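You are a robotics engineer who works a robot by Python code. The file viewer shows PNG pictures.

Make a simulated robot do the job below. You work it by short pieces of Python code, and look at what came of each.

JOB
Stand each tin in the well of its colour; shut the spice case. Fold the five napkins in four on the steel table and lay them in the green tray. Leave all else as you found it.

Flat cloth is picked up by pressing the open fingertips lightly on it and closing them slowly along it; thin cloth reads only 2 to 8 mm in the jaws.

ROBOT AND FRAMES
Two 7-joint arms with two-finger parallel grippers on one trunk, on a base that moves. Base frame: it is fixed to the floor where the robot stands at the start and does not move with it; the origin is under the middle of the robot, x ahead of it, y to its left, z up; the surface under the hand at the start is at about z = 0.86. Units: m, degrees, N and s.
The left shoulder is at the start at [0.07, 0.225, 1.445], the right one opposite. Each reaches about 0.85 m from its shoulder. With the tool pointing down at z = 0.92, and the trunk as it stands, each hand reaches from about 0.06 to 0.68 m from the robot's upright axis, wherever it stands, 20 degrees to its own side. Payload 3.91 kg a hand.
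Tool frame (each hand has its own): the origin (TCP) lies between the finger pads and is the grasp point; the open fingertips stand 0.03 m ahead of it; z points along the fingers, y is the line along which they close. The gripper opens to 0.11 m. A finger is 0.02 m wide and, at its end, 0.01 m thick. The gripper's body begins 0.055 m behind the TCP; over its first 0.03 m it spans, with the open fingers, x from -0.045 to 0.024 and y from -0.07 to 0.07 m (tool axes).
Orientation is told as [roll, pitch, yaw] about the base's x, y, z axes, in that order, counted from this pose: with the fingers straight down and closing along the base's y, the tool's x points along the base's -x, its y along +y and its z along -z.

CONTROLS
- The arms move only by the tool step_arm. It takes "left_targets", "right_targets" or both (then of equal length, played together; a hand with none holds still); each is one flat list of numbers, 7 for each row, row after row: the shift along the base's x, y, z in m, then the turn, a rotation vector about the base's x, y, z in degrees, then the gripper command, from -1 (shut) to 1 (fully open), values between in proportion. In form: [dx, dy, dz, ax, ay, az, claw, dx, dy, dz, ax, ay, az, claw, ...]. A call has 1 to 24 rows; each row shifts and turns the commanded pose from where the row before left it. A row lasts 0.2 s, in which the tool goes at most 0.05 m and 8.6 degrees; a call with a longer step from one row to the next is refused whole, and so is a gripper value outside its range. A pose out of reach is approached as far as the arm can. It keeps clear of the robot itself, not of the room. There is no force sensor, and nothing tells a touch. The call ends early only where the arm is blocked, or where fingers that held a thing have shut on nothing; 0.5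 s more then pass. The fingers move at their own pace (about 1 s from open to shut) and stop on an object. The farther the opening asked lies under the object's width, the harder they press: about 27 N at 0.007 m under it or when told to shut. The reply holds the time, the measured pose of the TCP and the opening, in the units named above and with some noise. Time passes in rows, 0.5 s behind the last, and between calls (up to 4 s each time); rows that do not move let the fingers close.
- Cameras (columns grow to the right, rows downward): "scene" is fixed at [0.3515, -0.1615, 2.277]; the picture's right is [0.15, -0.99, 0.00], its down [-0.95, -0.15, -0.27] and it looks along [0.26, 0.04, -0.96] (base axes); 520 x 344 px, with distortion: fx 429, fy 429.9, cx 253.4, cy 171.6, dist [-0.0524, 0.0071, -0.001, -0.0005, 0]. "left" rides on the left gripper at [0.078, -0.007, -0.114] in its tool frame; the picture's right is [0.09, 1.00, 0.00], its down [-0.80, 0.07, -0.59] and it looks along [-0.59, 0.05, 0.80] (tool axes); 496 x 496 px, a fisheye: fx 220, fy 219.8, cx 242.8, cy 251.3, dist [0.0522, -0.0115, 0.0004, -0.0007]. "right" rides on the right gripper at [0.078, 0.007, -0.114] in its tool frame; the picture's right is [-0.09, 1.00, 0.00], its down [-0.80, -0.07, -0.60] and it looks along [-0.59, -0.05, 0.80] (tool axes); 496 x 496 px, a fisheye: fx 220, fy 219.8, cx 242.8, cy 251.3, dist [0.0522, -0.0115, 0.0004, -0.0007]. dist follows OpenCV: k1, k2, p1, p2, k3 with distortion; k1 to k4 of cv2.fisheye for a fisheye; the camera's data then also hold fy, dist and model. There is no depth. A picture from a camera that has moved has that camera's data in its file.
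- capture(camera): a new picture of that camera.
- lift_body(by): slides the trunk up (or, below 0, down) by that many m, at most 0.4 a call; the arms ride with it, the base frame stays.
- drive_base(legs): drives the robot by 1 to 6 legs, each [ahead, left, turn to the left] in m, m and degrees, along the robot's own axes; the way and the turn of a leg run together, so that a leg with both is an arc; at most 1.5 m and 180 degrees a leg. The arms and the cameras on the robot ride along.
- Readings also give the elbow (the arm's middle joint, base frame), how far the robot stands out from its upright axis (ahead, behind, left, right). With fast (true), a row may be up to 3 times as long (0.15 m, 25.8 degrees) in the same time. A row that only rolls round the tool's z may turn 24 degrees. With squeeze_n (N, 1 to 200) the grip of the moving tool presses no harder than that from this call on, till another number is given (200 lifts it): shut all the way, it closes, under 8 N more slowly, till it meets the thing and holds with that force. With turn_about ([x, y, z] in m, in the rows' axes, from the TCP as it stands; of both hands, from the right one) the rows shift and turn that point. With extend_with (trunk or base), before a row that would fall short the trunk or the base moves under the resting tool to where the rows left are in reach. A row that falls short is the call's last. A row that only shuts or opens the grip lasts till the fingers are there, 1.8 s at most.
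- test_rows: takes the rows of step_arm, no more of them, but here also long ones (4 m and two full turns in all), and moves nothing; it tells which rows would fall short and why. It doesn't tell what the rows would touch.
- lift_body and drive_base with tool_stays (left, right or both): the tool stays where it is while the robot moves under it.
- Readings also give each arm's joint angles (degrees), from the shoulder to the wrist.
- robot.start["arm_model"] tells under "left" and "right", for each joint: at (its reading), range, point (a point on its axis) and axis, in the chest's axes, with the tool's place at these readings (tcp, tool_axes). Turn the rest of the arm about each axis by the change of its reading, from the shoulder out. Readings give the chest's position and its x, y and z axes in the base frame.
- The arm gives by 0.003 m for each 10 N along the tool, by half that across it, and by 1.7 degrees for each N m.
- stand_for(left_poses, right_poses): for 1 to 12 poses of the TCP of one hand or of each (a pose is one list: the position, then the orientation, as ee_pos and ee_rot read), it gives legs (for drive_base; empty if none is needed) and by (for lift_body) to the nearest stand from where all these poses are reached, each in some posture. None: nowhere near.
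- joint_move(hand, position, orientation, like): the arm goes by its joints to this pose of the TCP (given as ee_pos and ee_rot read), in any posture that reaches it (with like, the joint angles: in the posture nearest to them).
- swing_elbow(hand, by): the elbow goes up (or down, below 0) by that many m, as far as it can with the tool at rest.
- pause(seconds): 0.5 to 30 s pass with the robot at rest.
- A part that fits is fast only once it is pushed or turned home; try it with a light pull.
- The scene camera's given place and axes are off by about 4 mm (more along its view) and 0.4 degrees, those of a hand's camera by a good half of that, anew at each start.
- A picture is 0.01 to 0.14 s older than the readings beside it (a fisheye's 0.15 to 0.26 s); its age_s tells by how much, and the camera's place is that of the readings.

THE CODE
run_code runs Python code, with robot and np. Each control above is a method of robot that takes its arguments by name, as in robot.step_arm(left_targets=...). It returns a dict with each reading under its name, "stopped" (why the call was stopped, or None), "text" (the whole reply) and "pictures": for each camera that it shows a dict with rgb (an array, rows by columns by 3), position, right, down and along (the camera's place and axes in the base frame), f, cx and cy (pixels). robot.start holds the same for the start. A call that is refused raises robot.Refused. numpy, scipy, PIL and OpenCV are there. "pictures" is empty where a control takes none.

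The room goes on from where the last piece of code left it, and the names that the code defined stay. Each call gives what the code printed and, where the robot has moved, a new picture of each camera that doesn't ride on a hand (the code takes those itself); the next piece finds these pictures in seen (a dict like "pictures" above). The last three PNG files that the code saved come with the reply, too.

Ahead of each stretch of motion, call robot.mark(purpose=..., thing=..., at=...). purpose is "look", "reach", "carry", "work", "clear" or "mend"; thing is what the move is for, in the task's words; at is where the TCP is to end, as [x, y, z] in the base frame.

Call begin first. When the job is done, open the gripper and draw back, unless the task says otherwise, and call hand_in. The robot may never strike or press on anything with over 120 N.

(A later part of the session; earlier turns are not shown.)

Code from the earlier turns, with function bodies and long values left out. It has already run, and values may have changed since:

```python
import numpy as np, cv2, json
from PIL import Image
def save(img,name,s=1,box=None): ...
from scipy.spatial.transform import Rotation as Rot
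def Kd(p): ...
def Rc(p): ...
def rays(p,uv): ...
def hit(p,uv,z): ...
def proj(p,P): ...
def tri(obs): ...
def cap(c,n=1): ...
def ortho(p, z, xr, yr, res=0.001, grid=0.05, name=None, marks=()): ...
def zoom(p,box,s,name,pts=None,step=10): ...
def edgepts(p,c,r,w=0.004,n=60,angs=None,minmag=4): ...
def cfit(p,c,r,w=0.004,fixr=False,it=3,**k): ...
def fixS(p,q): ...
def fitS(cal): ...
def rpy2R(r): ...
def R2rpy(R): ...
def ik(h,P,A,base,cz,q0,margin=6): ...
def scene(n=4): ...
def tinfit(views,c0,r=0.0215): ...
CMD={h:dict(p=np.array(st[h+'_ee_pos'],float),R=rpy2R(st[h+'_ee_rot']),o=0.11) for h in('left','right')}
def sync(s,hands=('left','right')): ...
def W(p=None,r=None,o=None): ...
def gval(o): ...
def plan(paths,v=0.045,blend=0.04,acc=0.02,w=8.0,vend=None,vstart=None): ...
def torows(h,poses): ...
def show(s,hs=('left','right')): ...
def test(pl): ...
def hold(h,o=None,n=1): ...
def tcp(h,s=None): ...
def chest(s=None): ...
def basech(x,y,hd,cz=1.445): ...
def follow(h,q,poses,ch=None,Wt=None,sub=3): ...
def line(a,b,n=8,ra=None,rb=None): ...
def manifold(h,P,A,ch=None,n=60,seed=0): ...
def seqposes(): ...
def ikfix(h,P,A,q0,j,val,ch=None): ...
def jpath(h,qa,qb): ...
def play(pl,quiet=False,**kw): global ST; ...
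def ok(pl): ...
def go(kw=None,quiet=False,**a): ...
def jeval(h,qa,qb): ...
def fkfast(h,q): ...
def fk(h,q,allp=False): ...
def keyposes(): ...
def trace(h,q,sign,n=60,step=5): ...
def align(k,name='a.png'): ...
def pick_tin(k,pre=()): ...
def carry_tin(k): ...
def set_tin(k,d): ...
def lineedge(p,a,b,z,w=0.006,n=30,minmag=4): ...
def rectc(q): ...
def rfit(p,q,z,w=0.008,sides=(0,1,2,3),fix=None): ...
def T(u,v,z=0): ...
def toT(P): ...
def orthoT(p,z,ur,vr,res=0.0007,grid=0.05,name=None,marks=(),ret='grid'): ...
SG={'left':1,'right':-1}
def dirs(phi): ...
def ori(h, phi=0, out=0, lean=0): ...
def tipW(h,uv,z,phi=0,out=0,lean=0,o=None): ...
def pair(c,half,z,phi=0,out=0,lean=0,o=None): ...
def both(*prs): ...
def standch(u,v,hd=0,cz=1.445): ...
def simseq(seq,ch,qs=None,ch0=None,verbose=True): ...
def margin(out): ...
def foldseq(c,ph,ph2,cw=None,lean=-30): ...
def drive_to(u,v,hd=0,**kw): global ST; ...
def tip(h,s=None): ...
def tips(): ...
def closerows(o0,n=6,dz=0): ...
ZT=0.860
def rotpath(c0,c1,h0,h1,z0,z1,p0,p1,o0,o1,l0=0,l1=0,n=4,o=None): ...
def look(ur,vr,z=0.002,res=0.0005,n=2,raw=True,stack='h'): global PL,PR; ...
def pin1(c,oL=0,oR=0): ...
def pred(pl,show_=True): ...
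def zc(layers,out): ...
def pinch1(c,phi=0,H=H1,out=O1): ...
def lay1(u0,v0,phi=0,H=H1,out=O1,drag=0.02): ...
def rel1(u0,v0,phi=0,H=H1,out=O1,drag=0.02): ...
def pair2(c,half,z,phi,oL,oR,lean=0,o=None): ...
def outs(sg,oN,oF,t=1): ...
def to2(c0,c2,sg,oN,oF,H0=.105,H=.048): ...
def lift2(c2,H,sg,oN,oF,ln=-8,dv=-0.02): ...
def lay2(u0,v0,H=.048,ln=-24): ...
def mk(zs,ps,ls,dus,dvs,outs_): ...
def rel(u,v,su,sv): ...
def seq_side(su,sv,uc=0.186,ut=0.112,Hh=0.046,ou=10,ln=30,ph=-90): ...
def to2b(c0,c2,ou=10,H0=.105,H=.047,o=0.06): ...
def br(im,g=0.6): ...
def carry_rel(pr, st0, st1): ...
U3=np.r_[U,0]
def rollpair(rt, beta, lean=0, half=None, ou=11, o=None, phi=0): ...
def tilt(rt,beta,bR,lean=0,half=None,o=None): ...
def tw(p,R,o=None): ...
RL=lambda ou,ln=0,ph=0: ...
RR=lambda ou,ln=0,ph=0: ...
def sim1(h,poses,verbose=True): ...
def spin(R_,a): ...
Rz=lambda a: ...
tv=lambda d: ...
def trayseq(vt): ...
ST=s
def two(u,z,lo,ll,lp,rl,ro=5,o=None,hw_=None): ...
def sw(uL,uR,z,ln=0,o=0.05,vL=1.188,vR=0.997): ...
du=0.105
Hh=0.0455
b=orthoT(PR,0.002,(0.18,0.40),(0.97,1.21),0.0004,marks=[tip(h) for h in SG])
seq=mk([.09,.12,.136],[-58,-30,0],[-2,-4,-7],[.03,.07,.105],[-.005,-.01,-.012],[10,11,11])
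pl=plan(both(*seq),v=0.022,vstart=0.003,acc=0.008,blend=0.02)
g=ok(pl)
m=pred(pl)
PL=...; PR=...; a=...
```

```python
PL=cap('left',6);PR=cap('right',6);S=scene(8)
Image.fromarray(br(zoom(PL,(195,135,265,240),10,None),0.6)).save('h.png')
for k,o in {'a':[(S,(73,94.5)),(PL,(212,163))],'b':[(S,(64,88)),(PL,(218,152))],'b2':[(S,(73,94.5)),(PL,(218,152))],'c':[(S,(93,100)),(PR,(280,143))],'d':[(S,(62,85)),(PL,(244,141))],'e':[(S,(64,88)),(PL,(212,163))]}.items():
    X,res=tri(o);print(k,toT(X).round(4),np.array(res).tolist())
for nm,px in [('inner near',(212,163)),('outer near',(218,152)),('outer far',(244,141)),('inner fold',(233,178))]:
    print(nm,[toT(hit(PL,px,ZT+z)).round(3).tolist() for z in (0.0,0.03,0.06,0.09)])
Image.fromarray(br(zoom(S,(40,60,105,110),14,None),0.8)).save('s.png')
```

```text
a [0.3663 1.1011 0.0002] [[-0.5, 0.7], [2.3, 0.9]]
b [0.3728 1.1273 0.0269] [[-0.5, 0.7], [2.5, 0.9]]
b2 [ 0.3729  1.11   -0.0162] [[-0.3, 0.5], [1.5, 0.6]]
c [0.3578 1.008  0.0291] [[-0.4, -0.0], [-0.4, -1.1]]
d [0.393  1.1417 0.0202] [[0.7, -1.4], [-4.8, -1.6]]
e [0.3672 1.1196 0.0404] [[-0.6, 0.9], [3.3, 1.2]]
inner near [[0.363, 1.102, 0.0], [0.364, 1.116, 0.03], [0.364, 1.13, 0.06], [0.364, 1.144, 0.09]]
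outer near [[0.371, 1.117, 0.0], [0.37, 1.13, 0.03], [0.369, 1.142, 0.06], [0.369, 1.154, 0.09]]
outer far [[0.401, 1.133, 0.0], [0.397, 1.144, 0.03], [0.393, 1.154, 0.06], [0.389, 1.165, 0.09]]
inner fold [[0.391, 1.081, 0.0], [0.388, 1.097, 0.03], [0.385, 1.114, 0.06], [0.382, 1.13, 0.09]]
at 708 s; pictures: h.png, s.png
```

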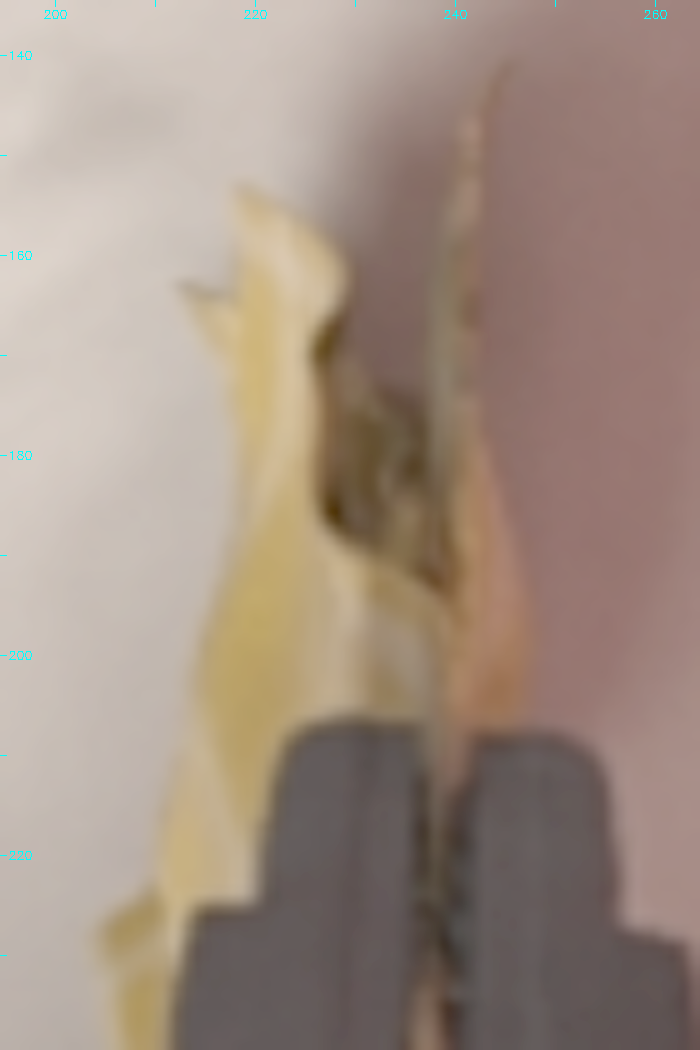

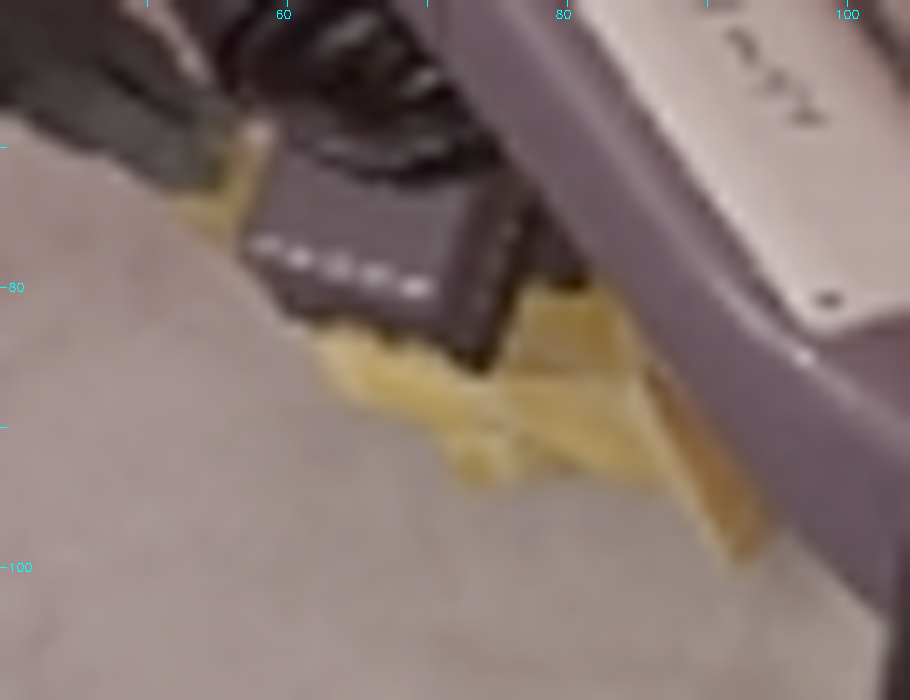

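```python
print([ST[h+'_joint angles'] for h in SG])
for phi_,ln in [(0,-10),(30,-6),(45,-4),(60,0),(75,0)]:
    seq=[rollpair((0.387+0.01*t*phi_/30,1.029+0.012*t*phi_/30,0.136+0.05*t),52*t,-7+(ln+7)*t,phi=phi_*t) for t in (0.25,0.5,0.75,1.0)]
    o=simseq(seq,chest(),verbose=False);print(phi_,ln,'L',o['left'][-1].round(0),'R',o['right'][-1].round(0),'j5min',o['left'][:,4].min().round(0),o['right'][:,4].min().round(0))
```

```text
[[58.5, 35.7, -75.8, 87.9, -69.5, -22.0, 41.5], [57.3, 17.5, -73.4, 77.5, -72.5, -29.9, 46.0]]
0 -10 L [ 36.  42. -66.  73. -35.  29.  18.] R [ 66. -35. -49.   1. -87. -93.  35.] j5min -58.0 -98.0
30 -6 L [ 20.  51. -65.  95.  -4.   5.  36.] R [  71.  -24. -100.   41.  -99.  -45.   43.] j5min -56.0 -99.0
45 -4 L [ 16.  50. -68. 100.  10.  -8.  39.] R [  72.  -17. -101.   55.  -96.  -48.   36.] j5min -56.0 -96.0
60 0 L [ 13.  46. -71. 102.  23. -18.  40.] R [  74.  -12. -103.   63.  -91.  -49.   25.] j5min -56.0 -91.0
75 0 L [ 14.  36. -78. 100.  44. -30.  35.] R [  76.   -4. -104.   77.  -80.  -52.    9.] j5min -55.0 -86.0
at 708 s; pictures: none, as the robot has not moved
```

```python
def rp(rt,beta,phi,ln,db=0,o=None,half=None):
    a=rollpair(rt,beta,ln,half,o=o,phi=phi);b=rollpair(rt,beta-db,ln,half,o=o,phi=phi);return {'left':a['left'],'right':b['right']}
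cands={
'A':[((0.39,1.03,0.150),12,10,-14,2),((0.395,1.035,0.165),26,30,-16,6),((0.405,1.04,0.178),40,52,-12,8),((0.415,1.05,0.186),52,72,-4,8)],
'B':[((0.39,1.02,0.150),12,10,-14,2),((0.395,1.01,0.165),26,30,-16,6),((0.405,1.00,0.178),40,50,-12,8),((0.415,1.0,0.186),52,66,-4,8)],
'C':[((0.39,1.02,0.150),12,8,-16,2),((0.395,1.01,0.165),26,22,-20,6),((0.40,1.00,0.178),40,40,-16,8),((0.41,1.0,0.186),52,55,-10,8)]}
for k,c in cands.items():
    print(k);seq=[rp(*x) for x in c];o=simseq(seq,chest());pl=plan(both(*seq),v=0.02,blend=0.02);print(ok(pl),len(pl['left']))
```

```text
A
[[ 48.  47. -73. 100. -49. -25.  42.  62.  13. -79.  78. -76. -37.  42.]
 [ 34.  53. -74. 110. -17. -34.  45.  66.  11. -84.  80. -77. -39.  27.]
 [ 23.  47. -80. 109.  21. -39.  37.  71.   8. -91.  80. -77. -41.  12.]
 [ 17.  35. -83.  98.  47. -32.  34.  75.   3. -98.  80. -76. -47.   1.]]
True 12
B
[[ 48.  45. -74. 100. -49. -26.  43.  62.  15. -79.  80. -76. -37.  42.]
 [ 34.  49. -75. 109. -17. -37.  45.  66.  16. -84.  84. -76. -39.  26.]
 [ 26.  41. -82. 106.  21. -41.  36.  70.  15. -90.  85. -78. -42.  12.]
 [ 21.  32. -86.  96.  42. -32.  35.  73.  10. -96.  84. -80. -49.   7.]]
True 11
C
[[ 48.  46. -74. 100. -47. -26.  40.  61.  16. -79.  82. -75. -39.  44.]
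 [ 35.  50. -76. 107. -16. -32.  38.  65.  16. -84.  86. -76. -43.  34.]
 [ 25.  45. -80. 106.  14. -34.  34.  69.  14. -89.  86. -80. -45.  23.]
 [ 19.  36. -82.  98.  36. -27.  31.  72.   9. -95.  85. -82. -51.  16.]]
True 11
at 708 s; pictures: scene
```

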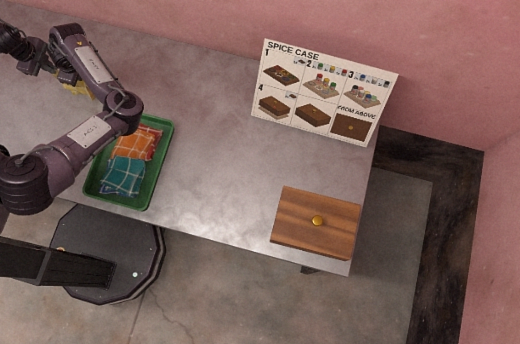

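```python
robot.mark(purpose='mend',thing='yellow napkin (swing the inner layer back in)',at=[float(x) for x in T(0.40,1.05,0.2)])
cA=[((0.39,1.03,0.148),12,10,-14,1),((0.395,1.035,0.163),26,30,-16,3),((0.405,1.04,0.176),40,53,-12,4),((0.415,1.05,0.184),54,74,-4,4)]
seq=[rp(*x,half=Hh-0.0008) for x in cA];pl=plan(both(*seq),v=0.02,blend=0.02,vstart=0.003,acc=0.008)
g=ok(pl);m=pred(pl);print(g,m,len(pl['left']))
if g and m>2:
    play(pl);print(tips());robot.pause(seconds=0.5)
    PL=cap('left',4);PR=cap('right',4);S=scene(6)
    save(br(np.hstack([PL['rgb'][:300,120:360],PR['rgb'][:300,120:360]]),0.7),'h.png',3.2)
    Image.fromarray(br(zoom(S,(10,40,110,120),9,None),0.8)).save('s.png')
```

```text
pred left min [ 17.  32. -84.  89. -67. -39.  33.] max [ 57.  52. -73. 110.  51. -22.  45.]
  pred right min [  58.    3. -102.   76.  -78.  -52.    3.] max [ 75.  16. -74.  82. -73. -31.  45.]
True 5.865057048740681 14
rows 14 t 711.5
  left pos [0.8893, 0.55, 0.9843] rot [4.8, -64.8, -23.2] open 0.0022 err mm [ 0.9  1.8 -0. ] q [17.0, 32.5, -84.0, 96.0, 51.5, -31.3, 32.8]
  right pos [0.9449, 0.5255, 1.0671] rot [-3.2, 38.8, 159.2] open 0.0038 err mm [ 0.1  0.3 -0.2] q [80.0, 0.8, -108.2, 83.7, -73.0, -47.0, 7.7]
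tips {'left': ([0.3651, 1.0663, 0.1116], 0.0022), 'right': ([0.415, 1.0504, 0.1838], 0.0038)}
None
at 712 s; pictures: scene, h.png, s.png
```

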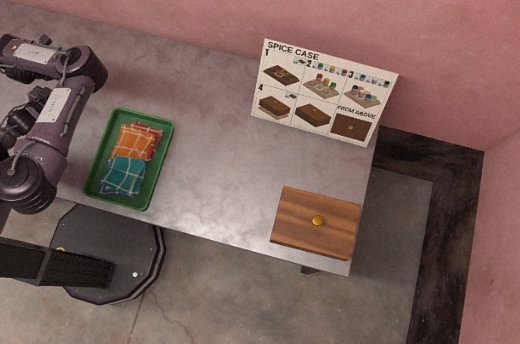

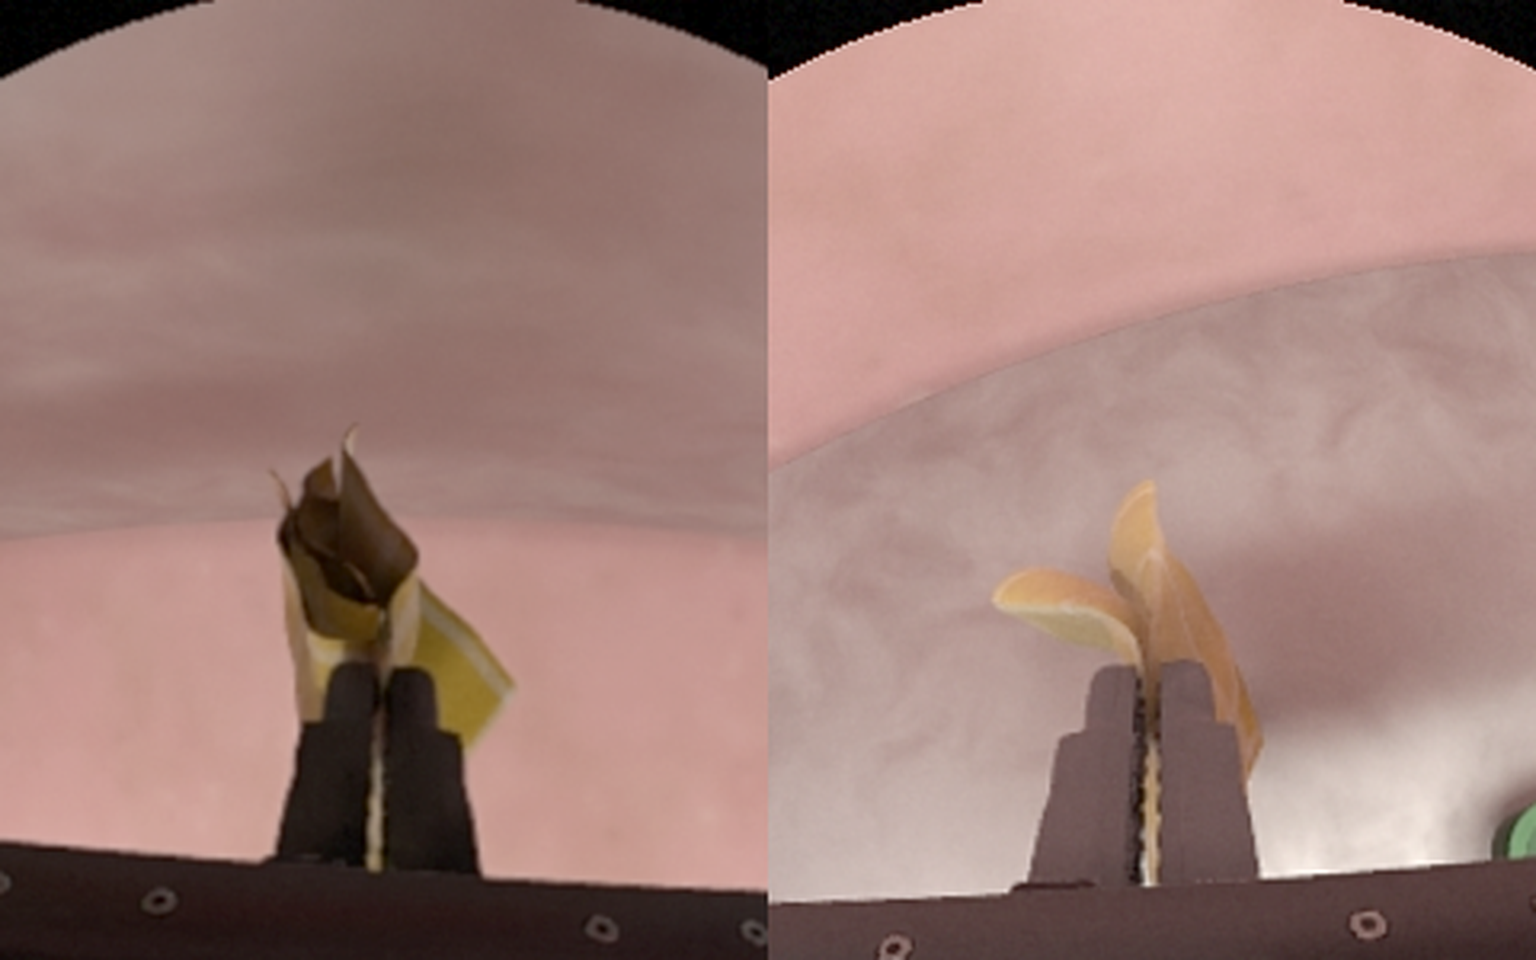

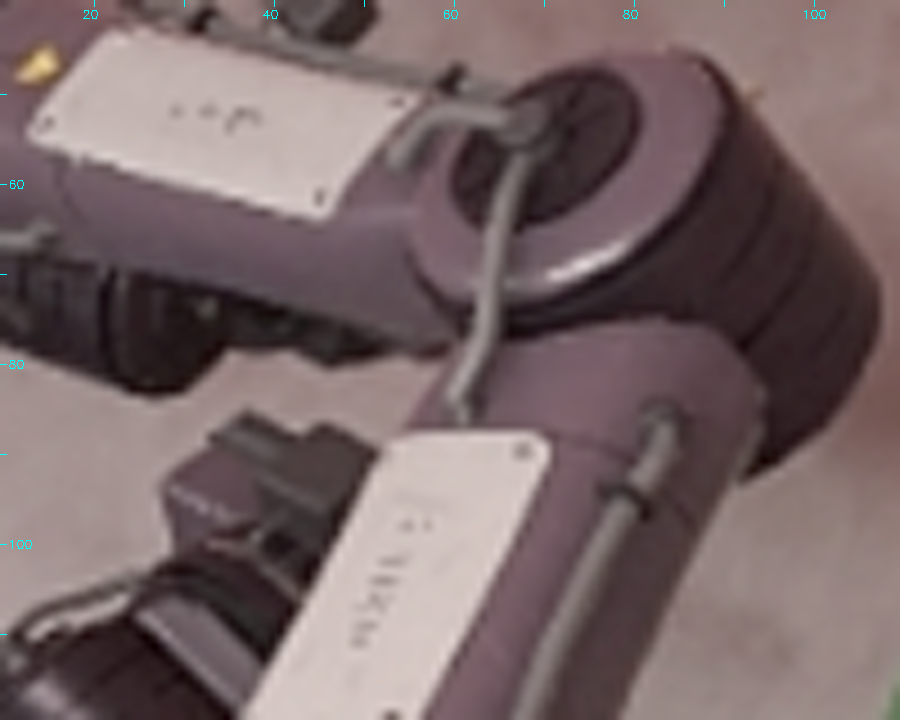

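```python
PL=cap('left',12)
Image.fromarray(br(zoom(PL,(195,125,290,240),9,None),0.5)).save('h.png')
print(np.round(PL['position'],3),toT(np.array(PL['position'])).round(3))
# reference: where points along the left edge would fall
Rl=CMD['left']['R'];tl=T(*tip('left'));e=T(*tip('right'))-tl;e/=np.linalg.norm(e);dn=np.cross(e,Rl[:,1]);dn*=np.sign(dn@Rl[:,2])
for s_ in (-0.026,0,0.02,0.04,0.06,0.08,0.10):
    print(s_,[proj(PL,tl+dn*s_+e*a).round(0).tolist() for a in (-0.02,-0.01,0,0.01,0.02)])
```

```text
[0.758 0.589 0.964] [0.204 1.096 0.104]
-0.026 [[246.0, 220.0], [244.0, 232.0], [242.0, 243.0], [240.0, 253.0], [239.0, 263.0]]
0 [[246.0, 196.0], [244.0, 208.0], [243.0, 219.0], [241.0, 229.0], [240.0, 238.0]]
0.02 [[246.0, 182.0], [245.0, 193.0], [243.0, 203.0], [242.0, 213.0], [241.0, 222.0]]
0.04 [[246.0, 170.0], [245.0, 181.0], [244.0, 191.0], [242.0, 200.0], [241.0, 209.0]]
0.06 [[247.0, 161.0], [245.0, 170.0], [244.0, 180.0], [243.0, 189.0], [242.0, 197.0]]
0.08 [[247.0, 153.0], [245.0, 162.0], [244.0, 171.0], [243.0, 179.0], [242.0, 187.0]]
0.1 [[247.0, 146.0], [246.0, 154.0], [245.0, 163.0], [244.0, 171.0], [243.0, 178.0]]
at 712 s; pictures: h.png
```

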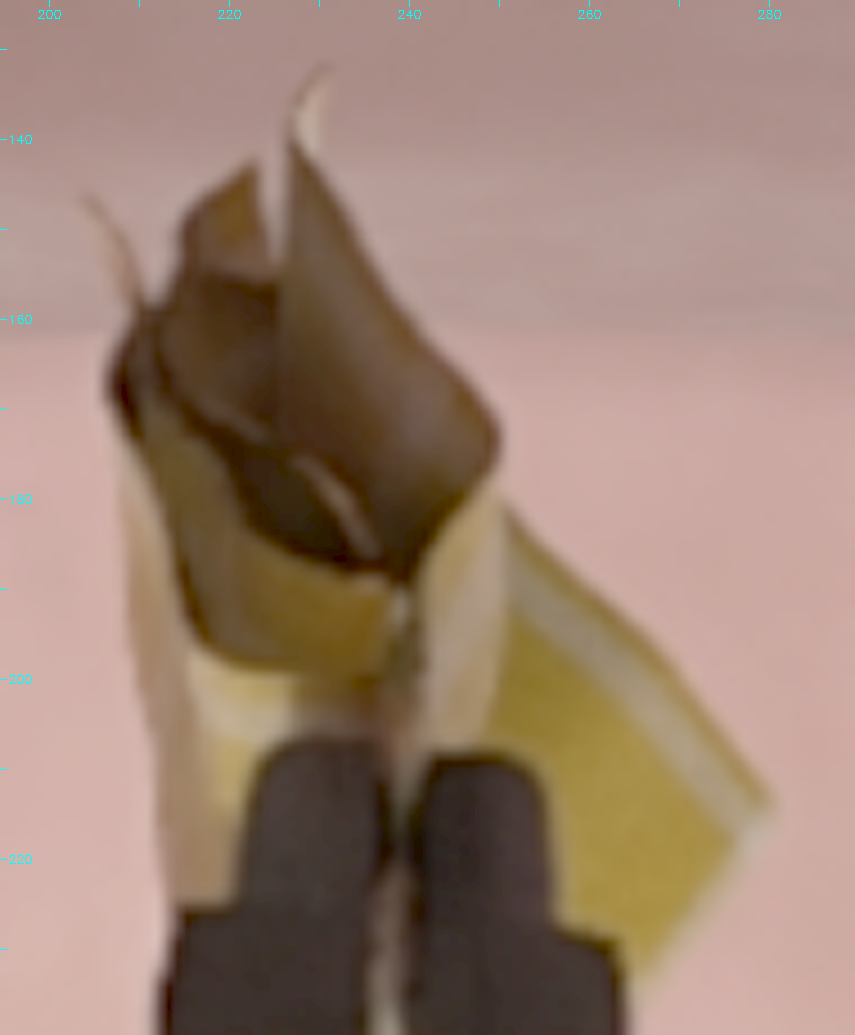

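```python
play({'left':hold('left',0.014,1)+hold('left',0.028,1)},True);robot.pause(seconds=0.5)
print(tips())
PL=cap('left',8);PR=cap('right',3)
Image.fromarray(br(zoom(PL,(195,125,290,260),8,None),0.5)).save('h.png')
Image.fromarray(br(zoom(PR,(170,125,300,260),6,None),0.7)).save('o.png')
```

```text
tips {'left': ([0.3643, 1.0656, 0.1112], 0.0281), 'right': ([0.4152, 1.0501, 0.1838], 0.0038)}
None
at 715 s; pictures: scene, h.png, o.png
```

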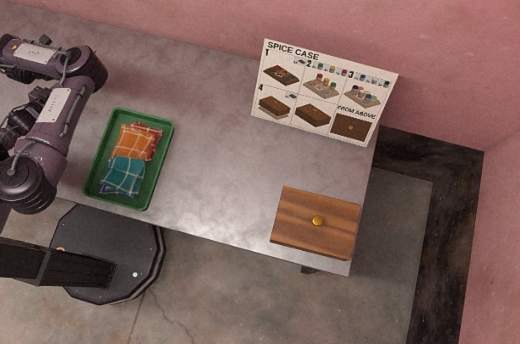

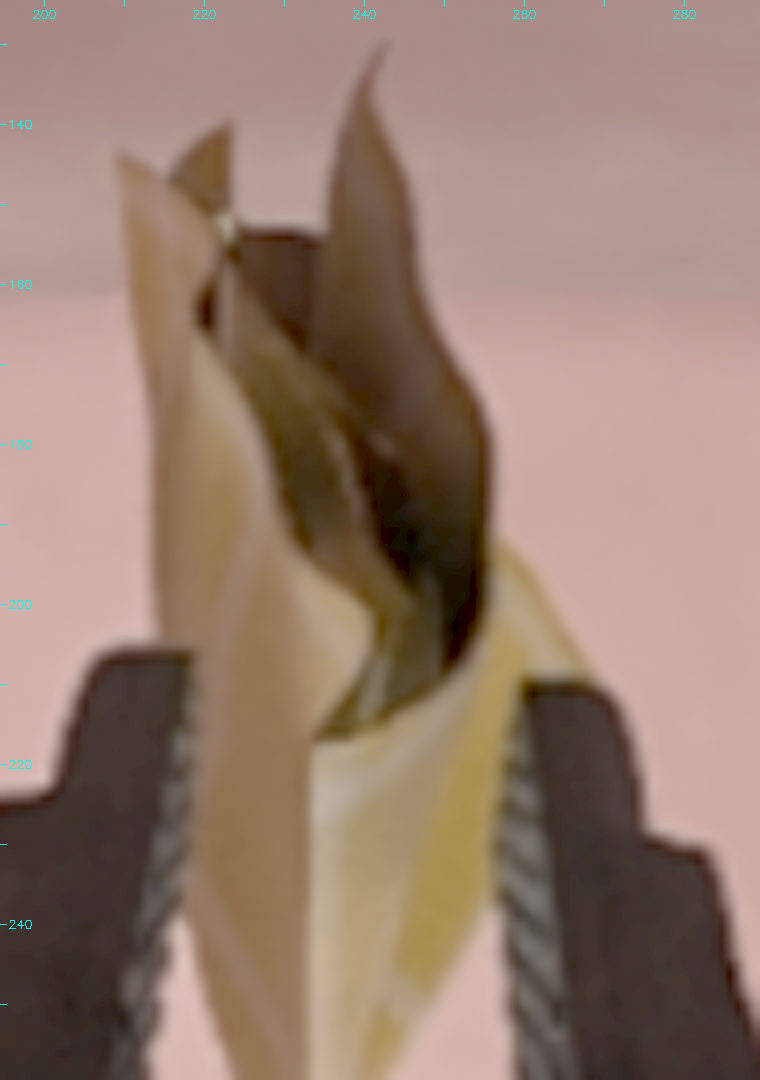

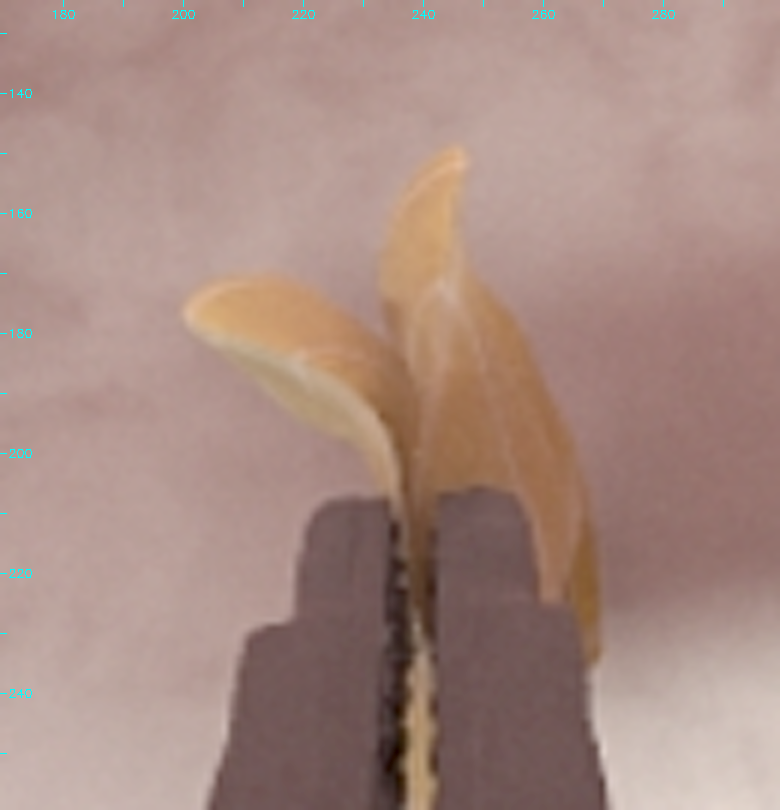

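```python
c_=CMD['left'];p1=c_['p']+0.009*dn
play({'left':[(c_['p']+0.0045*dn,c_['R'],0.028),(p1,c_['R'],0.028),(p1,c_['R'],0.02),(p1,c_['R'],0.013),(p1,c_['R'],0.0)]},True,squeeze_n=25)
print(tips())
PL=cap('left',8)
Image.fromarray(br(zoom(PL,(195,125,290,260),8,None),0.5)).save('h.png')
```

```text
tips {'left': ([0.3722, 1.0638, 0.1056], 0.0036), 'right': ([0.4152, 1.0501, 0.1838], 0.0038)}
None
at 722 s; pictures: scene, h.png
```

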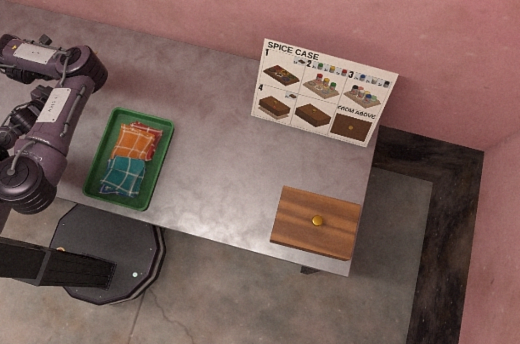

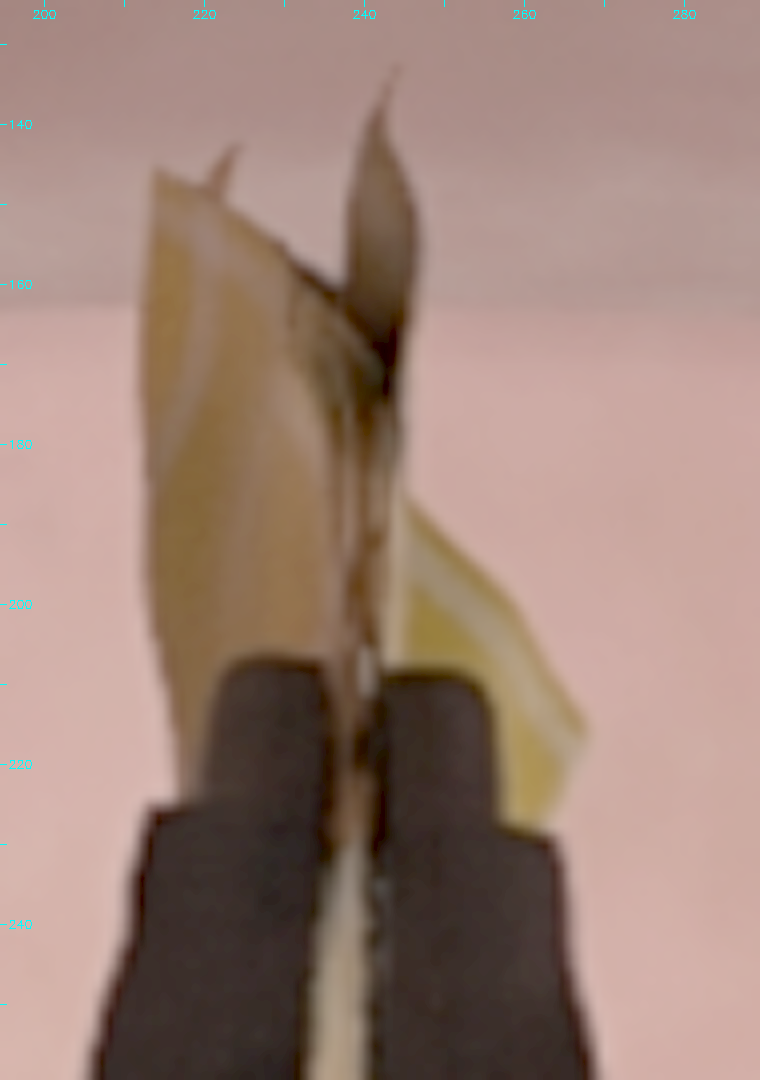

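```python
H2=Hh-0.0008
def rq(rt,beta,phi,ln,o=None,dp=0.009):
    a=rp(rt,beta,phi,ln,4,o=o,half=H2)
    Rb=(Rot.from_euler('z',phi,degrees=True)*Rot.from_rotvec(-np.radians(beta)*U3)).as_matrix()
    d_=Rb@ori('left',0,0,ln)[:,2]
    a['left']=W(np.array(a['left']['p'])+dp*d_,a['left']['r'],o);return a
t_=rq((0.415,1.05,0.184),54,74,-4);print(np.round((t_['left']['p']-CMD['left']['p'])*1000,1),np.round((t_['right']['p']-CMD['right']['p'])*1000,1))
robot.mark(purpose='work',thing='yellow napkin (second fold)',at=[float(x) for x in T(0.13+du,1.074,0.05)])
seq=[rq(*x) for x in [((0.405,1.04,0.178),40,53,-12),((0.395,1.035,0.166),25,30,-15),((0.392,1.03,0.152),11,10,-14),((0.395,1.029,0.138),-1,0,-12)]]
pl=plan(both(*seq),v=0.022,blend=0.02,vstart=0.003,acc=0.008)
g=ok(pl);m=pred(pl);print(g,m,len(pl['left']))
if g and m>2:
    play(pl);print(tips());robot.pause(seconds=0.5)
    PL=cap('left',3);PR=cap('right',3)
    a=np.hstack([br(zoom(PL,(180,120,300,240),6.4,None),0.7),br(zoom(PR,(180,120,300,240),6.4,None),0.7)])
    Image.fromarray(a).save('h.png')
    S=scene(6);zoom(S,(10,40,110,120),9,'s.png');
```

```text
[-0.  0. -0.] [0. 0. 0.]
  pred left min [ 19.  33. -84.  88. -65. -39.  35.] max [ 57.  51. -74. 109.  48. -26.  46.]
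  pred right min [  61.    1. -107.   79.  -75.  -46.    8.] max [ 80.  23. -81.  83. -60. -25.  45.]
True 8.863193581592384 14
rows 14 t 725.1
  left pos [0.9468, 0.5964, 1.0196] rot [12.1, -9.8, -98.6] open 0.0036 err mm [-0.   0.4 -0.1] q [56.8, 36.3, -76.2, 89.6, -64.9, -27.3, 39.1]
  right pos [0.9336, 0.4933, 1.0261] rot [-12.7, -15.9, 86.5] open 0.0038 err mm [-0.2 -0.5 -0.1] q [59.7, 23.8, -80.5, 84.6, -60.5, -26.6, 45.5]
tips {'left': ([0.3967, 1.1189, 0.1307], 0.0036), 'right': ([0.3949, 1.0286, 0.138], 0.0038)}
None
at 726 s; pictures: scene, h.png, s.png
```

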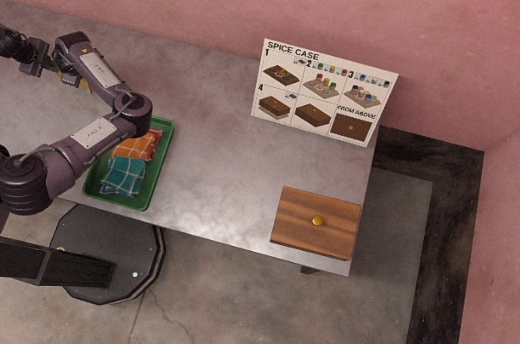

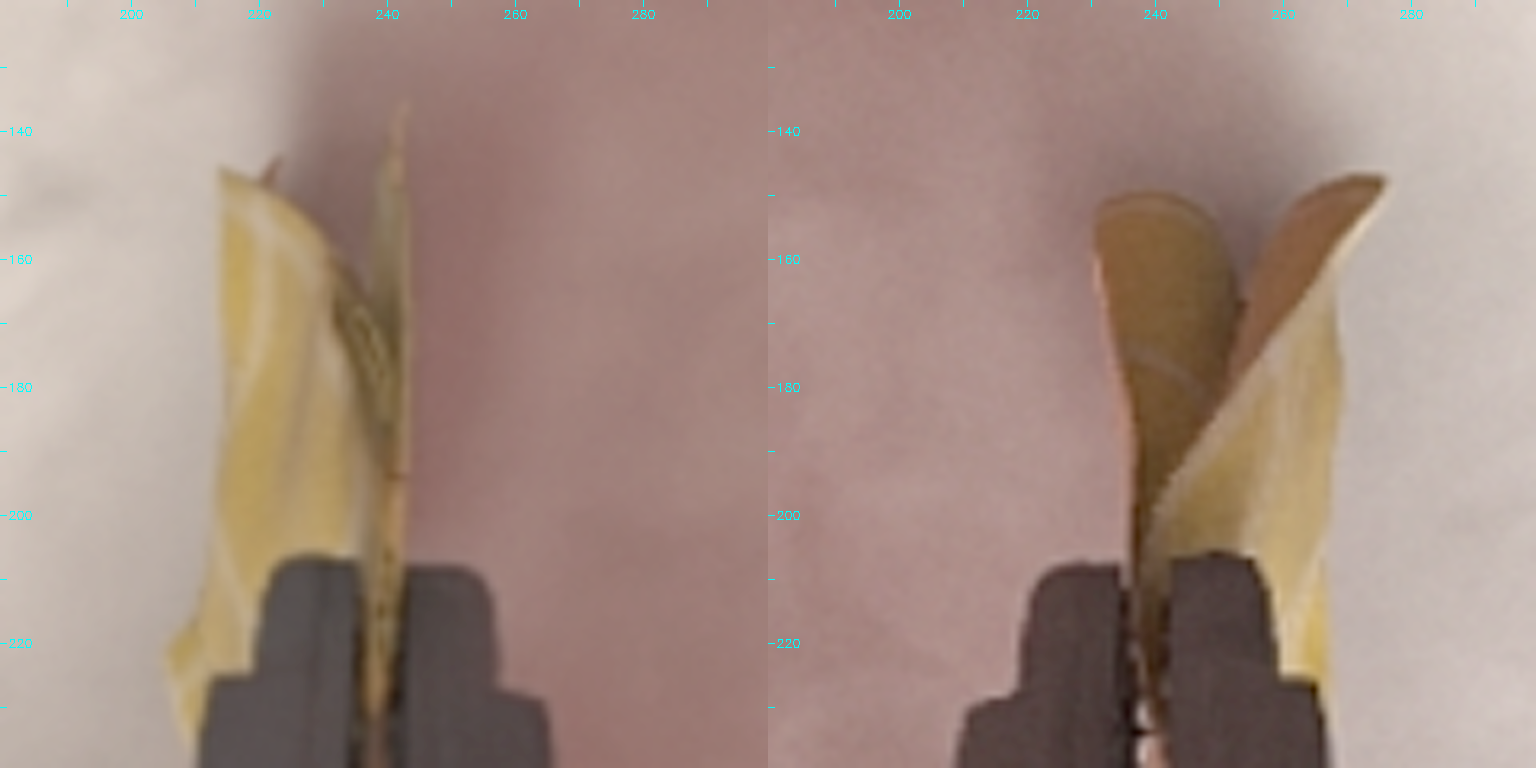

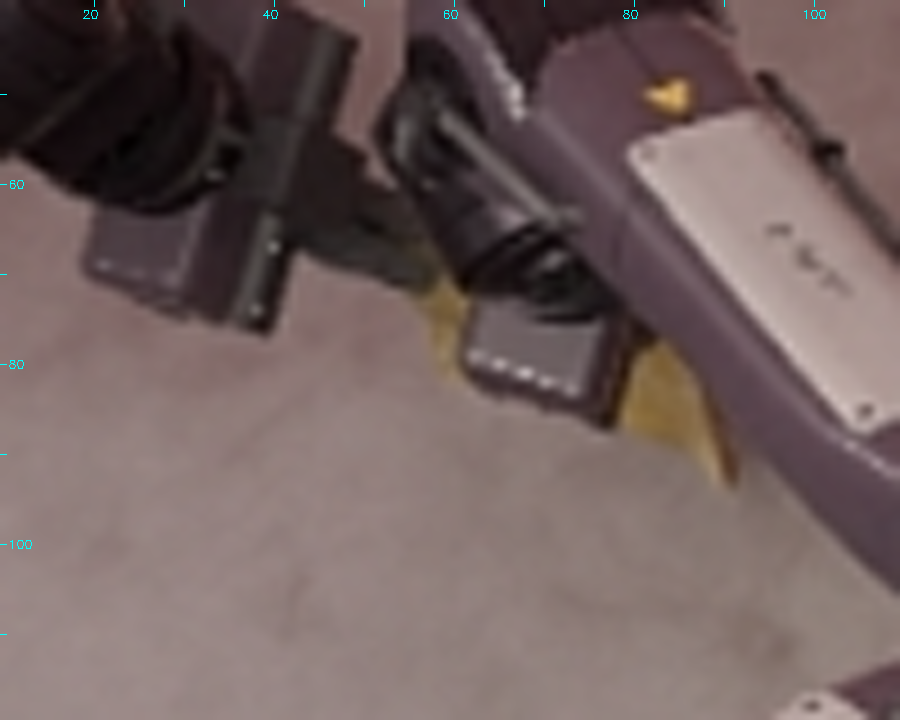

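```python
vr=1.029
seq=[rq((0.295+du,vr,.122),-1,0,-16),rq((0.28+du,vr,.108),-1,0,-22),rq((0.22+du,vr,.088),-1.5,0,-28),rq((0.174+du,vr,.055),-2,0,-30),rq((0.13+du,vr,.022),-2.5,0,-31)]
pl=plan(both(*seq),v=0.02,blend=0.012)
g=ok(pl);m=pred(pl);print(g,m)
if g and m>2:
    play(pl,True)
    print(tips())
    look((0.19,0.41),(0.96,1.20),res=0.0004)
    S=scene(6);orthoT(S,0.004,(0.16,0.44),(0.94,1.22),0.0005,name='s.png')
```

```text
pred left min [  40.   37. -109.   89.  -58.  -51.    3.] max [ 55.  48. -78. 108.  11. -30.  35.]
  pred right min [  48.   24. -118.   84.  -55.  -52.   20.] max [ 58.  32. -82. 102.   9. -29.  42.]
True 25.910633171146507
tips {'left': ([0.2402, 1.1196, 0.0183], 0.0038), 'right': ([0.2344, 1.0287, 0.0218], 0.0038)}
None
at 729 s; pictures: scene, o.png, h.png, s.png
```

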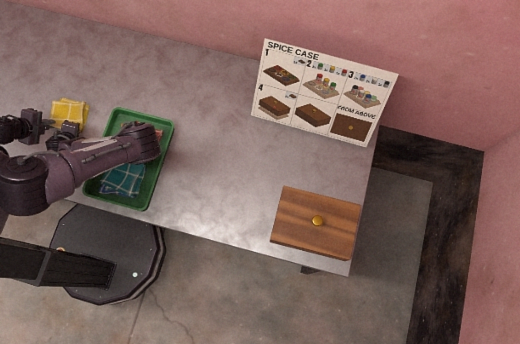

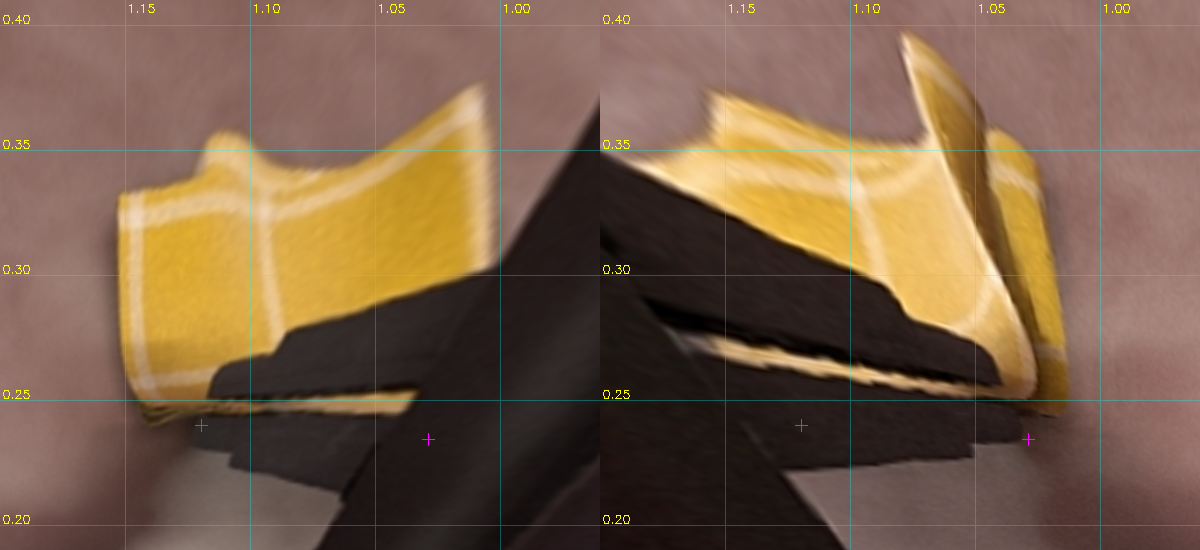

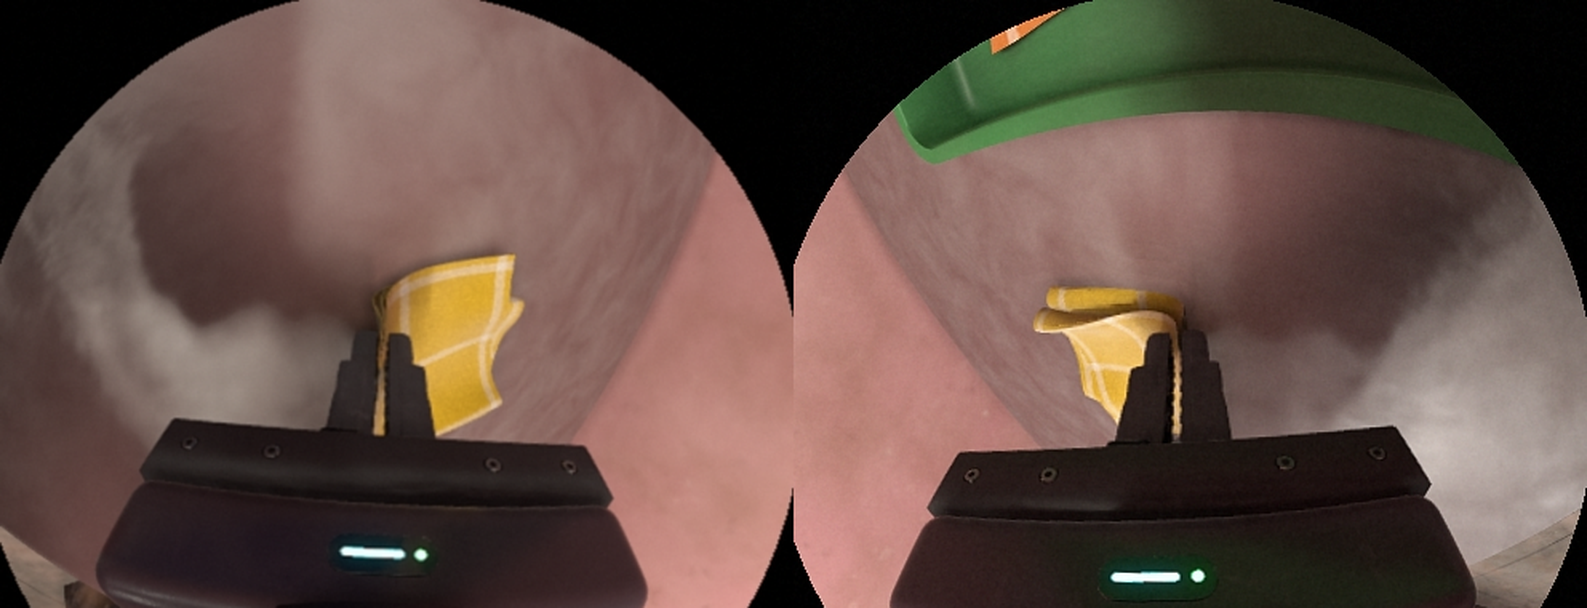

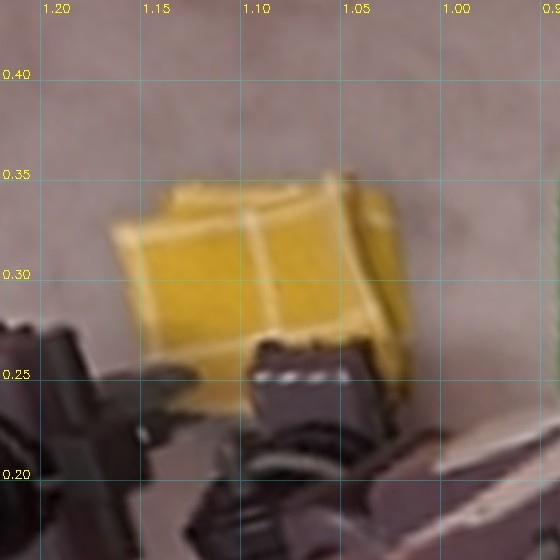

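```python
vR=0.752
robot.mark(purpose='carry',thing='yellow napkin',at=[float(x) for x in T(0.22,vR+0.045,0.07)])
seq=[rq((0.29,vr,.087),-2,0,-25),rq((0.34,vr-0.03,.165),-1,-1,-19),rq((0.375,0.86,.172),-1,-4,-21),rq((0.388,vR,.152),-1,-5,-24)]
lay=[rq((0.385,vR,.133),-1,-5,-26),rq((0.355,vR,.126),-1,-5,-29),rq((0.312,vR,.111),-1.5,-5,-31),rq((0.264,vR,.079),-2,-5,-33),rq((0.219,vR,.044),-2.5,-5,-34)]
o=simseq(seq+lay+[rq((0.18,vR,.07),-2.5,-5,-30)],chest())
pl=plan(both(*seq),v=0.028,blend=0.04,vstart=0.004,acc=0.01)
g=ok(pl);m=pred(pl);print(g,m)
if g and m>2:
    play(pl);print(tips());robot.pause(seconds=0.5)
    PL=cap('left',3);PR=cap('right',3);save(br(np.hstack([PL['rgb'][:330,40:400],PR['rgb'][:330,80:440]]),0.8),'h.png',2.2)
    S=scene(6);orthoT(S,0.018,(0.10,0.46),(0.66,0.98),0.0005,name='s.png',marks=[tip(h) for h in SG])
```

```text
[[  43.   48.  -88.  110.  -31.  -48.   25.   48.   33.  -94.  104.  -28.  -49.   34.]
 [  51.   39.  -73.  105.  -65.  -40.   45.   53.   35.  -77.  105.  -60.  -39.   50.]
 [  56.   13.  -76.   84.  -66.  -44.   44.   52.   56.  -74.  108.  -52.  -28.   37.]
 [  58.   -6.  -81.   61.  -54.  -45.   36.   48.   69.  -74.  104.  -40.  -17.   23.]
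 [  57.   -6.  -85.   62.  -48.  -45.   35.   45.   69.  -75.  103.  -33.  -18.   20.]
 [  55.   -3.  -89.   70.  -44.  -50.   37.   40.   73.  -78.  109.  -23.  -22.   17.]
 [  53.   -2.  -94.   76.  -41.  -56.   40.   34.   77.  -82.  114.  -11.  -23.   12.]
 [  51.   -3. -103.   78.  -33.  -60.   41.   26.   78.  -87.  114.    6.  -23.    3.]
 [  48.   -5. -112.   77.  -26.  -63.   43.   20.   75.  -92.  111.   19.  -21.   -3.]
 [  43.   -3. -104.   85.  -35.  -69.   44.   19.   82.  -93.  120.   17.  -22.   -2.]]
  pred left min [  41.   -6. -108.   61.  -67.  -51.    6.] max [ 59.  48. -75. 110.   6. -41.  47.]
  pred right min [  48.   29. -116.  101.  -58.  -52.   22.] max [ 55.  69. -76. 109.   5. -17.  49.]
True 17.384803822651676
rows 19 t 733.9
  left pos [0.9155, 0.3224, 1.0319] rot [24.0, -9.1, -105.4] open 0.0036 err mm [ 1.3  1.1 -0.4] q [58.8, -5.5, -82.0, 63.3, -55.0, -44.5, 39.1]
  right pos [0.8906, 0.2211, 1.0379] rot [-24.7, -14.9, 83.6] open 0.0038 err mm [-0.  -0.  -0.4] q [53.1, 70.1, -80.5, 105.8, -37.9, -17.1, 25.1]
tips {'left': ([0.4005, 0.8422, 0.1448], 0.0036), 'right': ([0.3879, 0.752, 0.1516], 0.0038)}
None
at 735 s; pictures: scene, h.png, s.png
```

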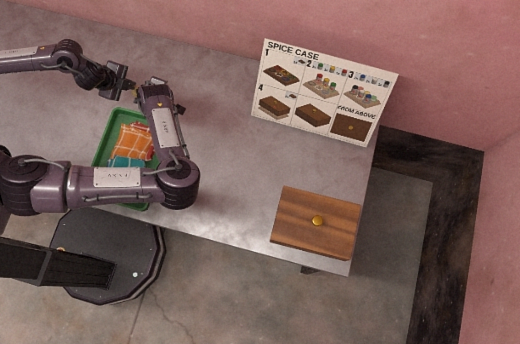

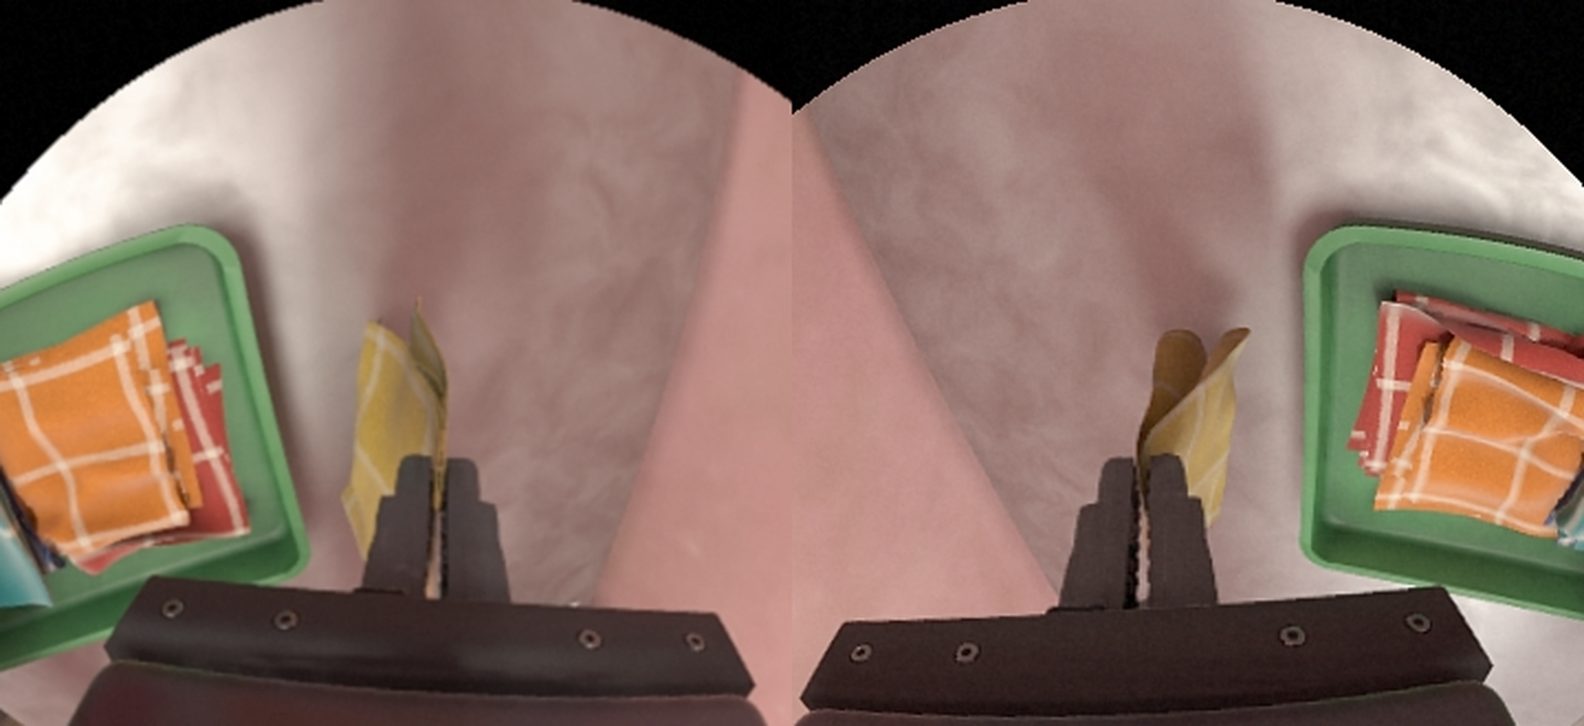

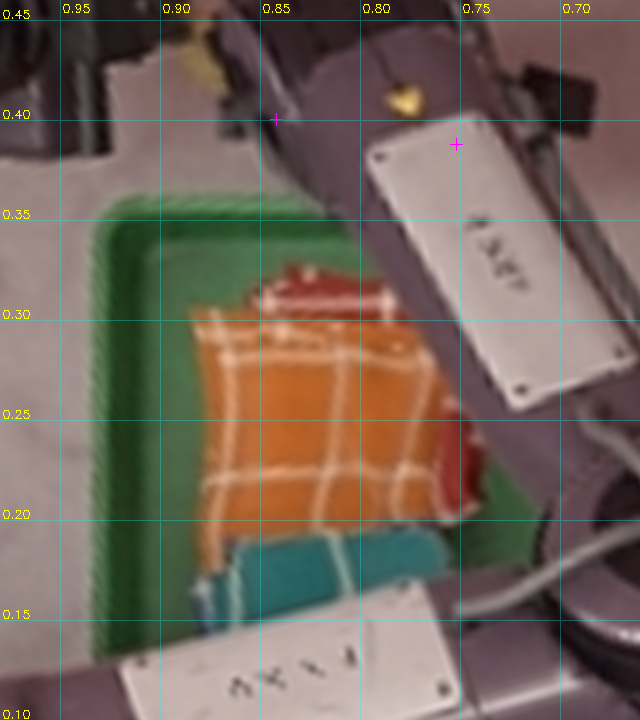

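```python
lay=[rq((0.372,vR,.132),-1,-5,-26),rq((0.345,vR,.123),-1,-5,-29),rq((0.308,vR,.109),-1.5,-5,-31),rq((0.263,vR,.079),-2,-5,-33),rq((0.221,vR,.045),-2.5,-5,-34)]
pl=plan(both(*lay),v=0.018,blend=0.012)
g=ok(pl);m=pred(pl);print(g,m)
if g and m>2:
    play(pl);print(tips())
    look((0.15,0.39),(0.69,0.94),z=0.025,res=0.0004)
    S=scene(6);orthoT(S,0.022,(0.10,0.42),(0.66,0.98),0.0005,name='s.png',marks=[tip(h) for h in SG])
```

```text
pred left min [  49.   -5. -112.   64.  -51.  -63.   38.] max [ 58.  -2. -85.  79. -27. -45.  45.]
  pred right min [ 26.  70. -99. 106. -34. -24.  -2.] max [ 51.  78. -82. 115.  20. -18.  24.]
True 32.65369878773176
rows 12 t 737.3
  left pos [0.7453, 0.3405, 0.9264] rot [34.0, -6.7, -107.0] open 0.0036 err mm [0.3 1.  0.3] q [48.9, -5.0, -111.7, 78.4, -27.5, -63.4, 45.1]
  right pos [0.7197, 0.2396, 0.9291] rot [-35.4, -15.6, 85.6] open 0.0038 err mm [-0.4 -0.   0.5] q [23.8, 75.7, -97.3, 112.0, 20.7, -21.1, -3.1]
tips {'left': ([0.2339, 0.842, 0.0417], 0.0036), 'right': ([0.2206, 0.752, 0.0455], 0.0038)}
None
at 737 s; pictures: scene, o.png, h.png, s.png
```

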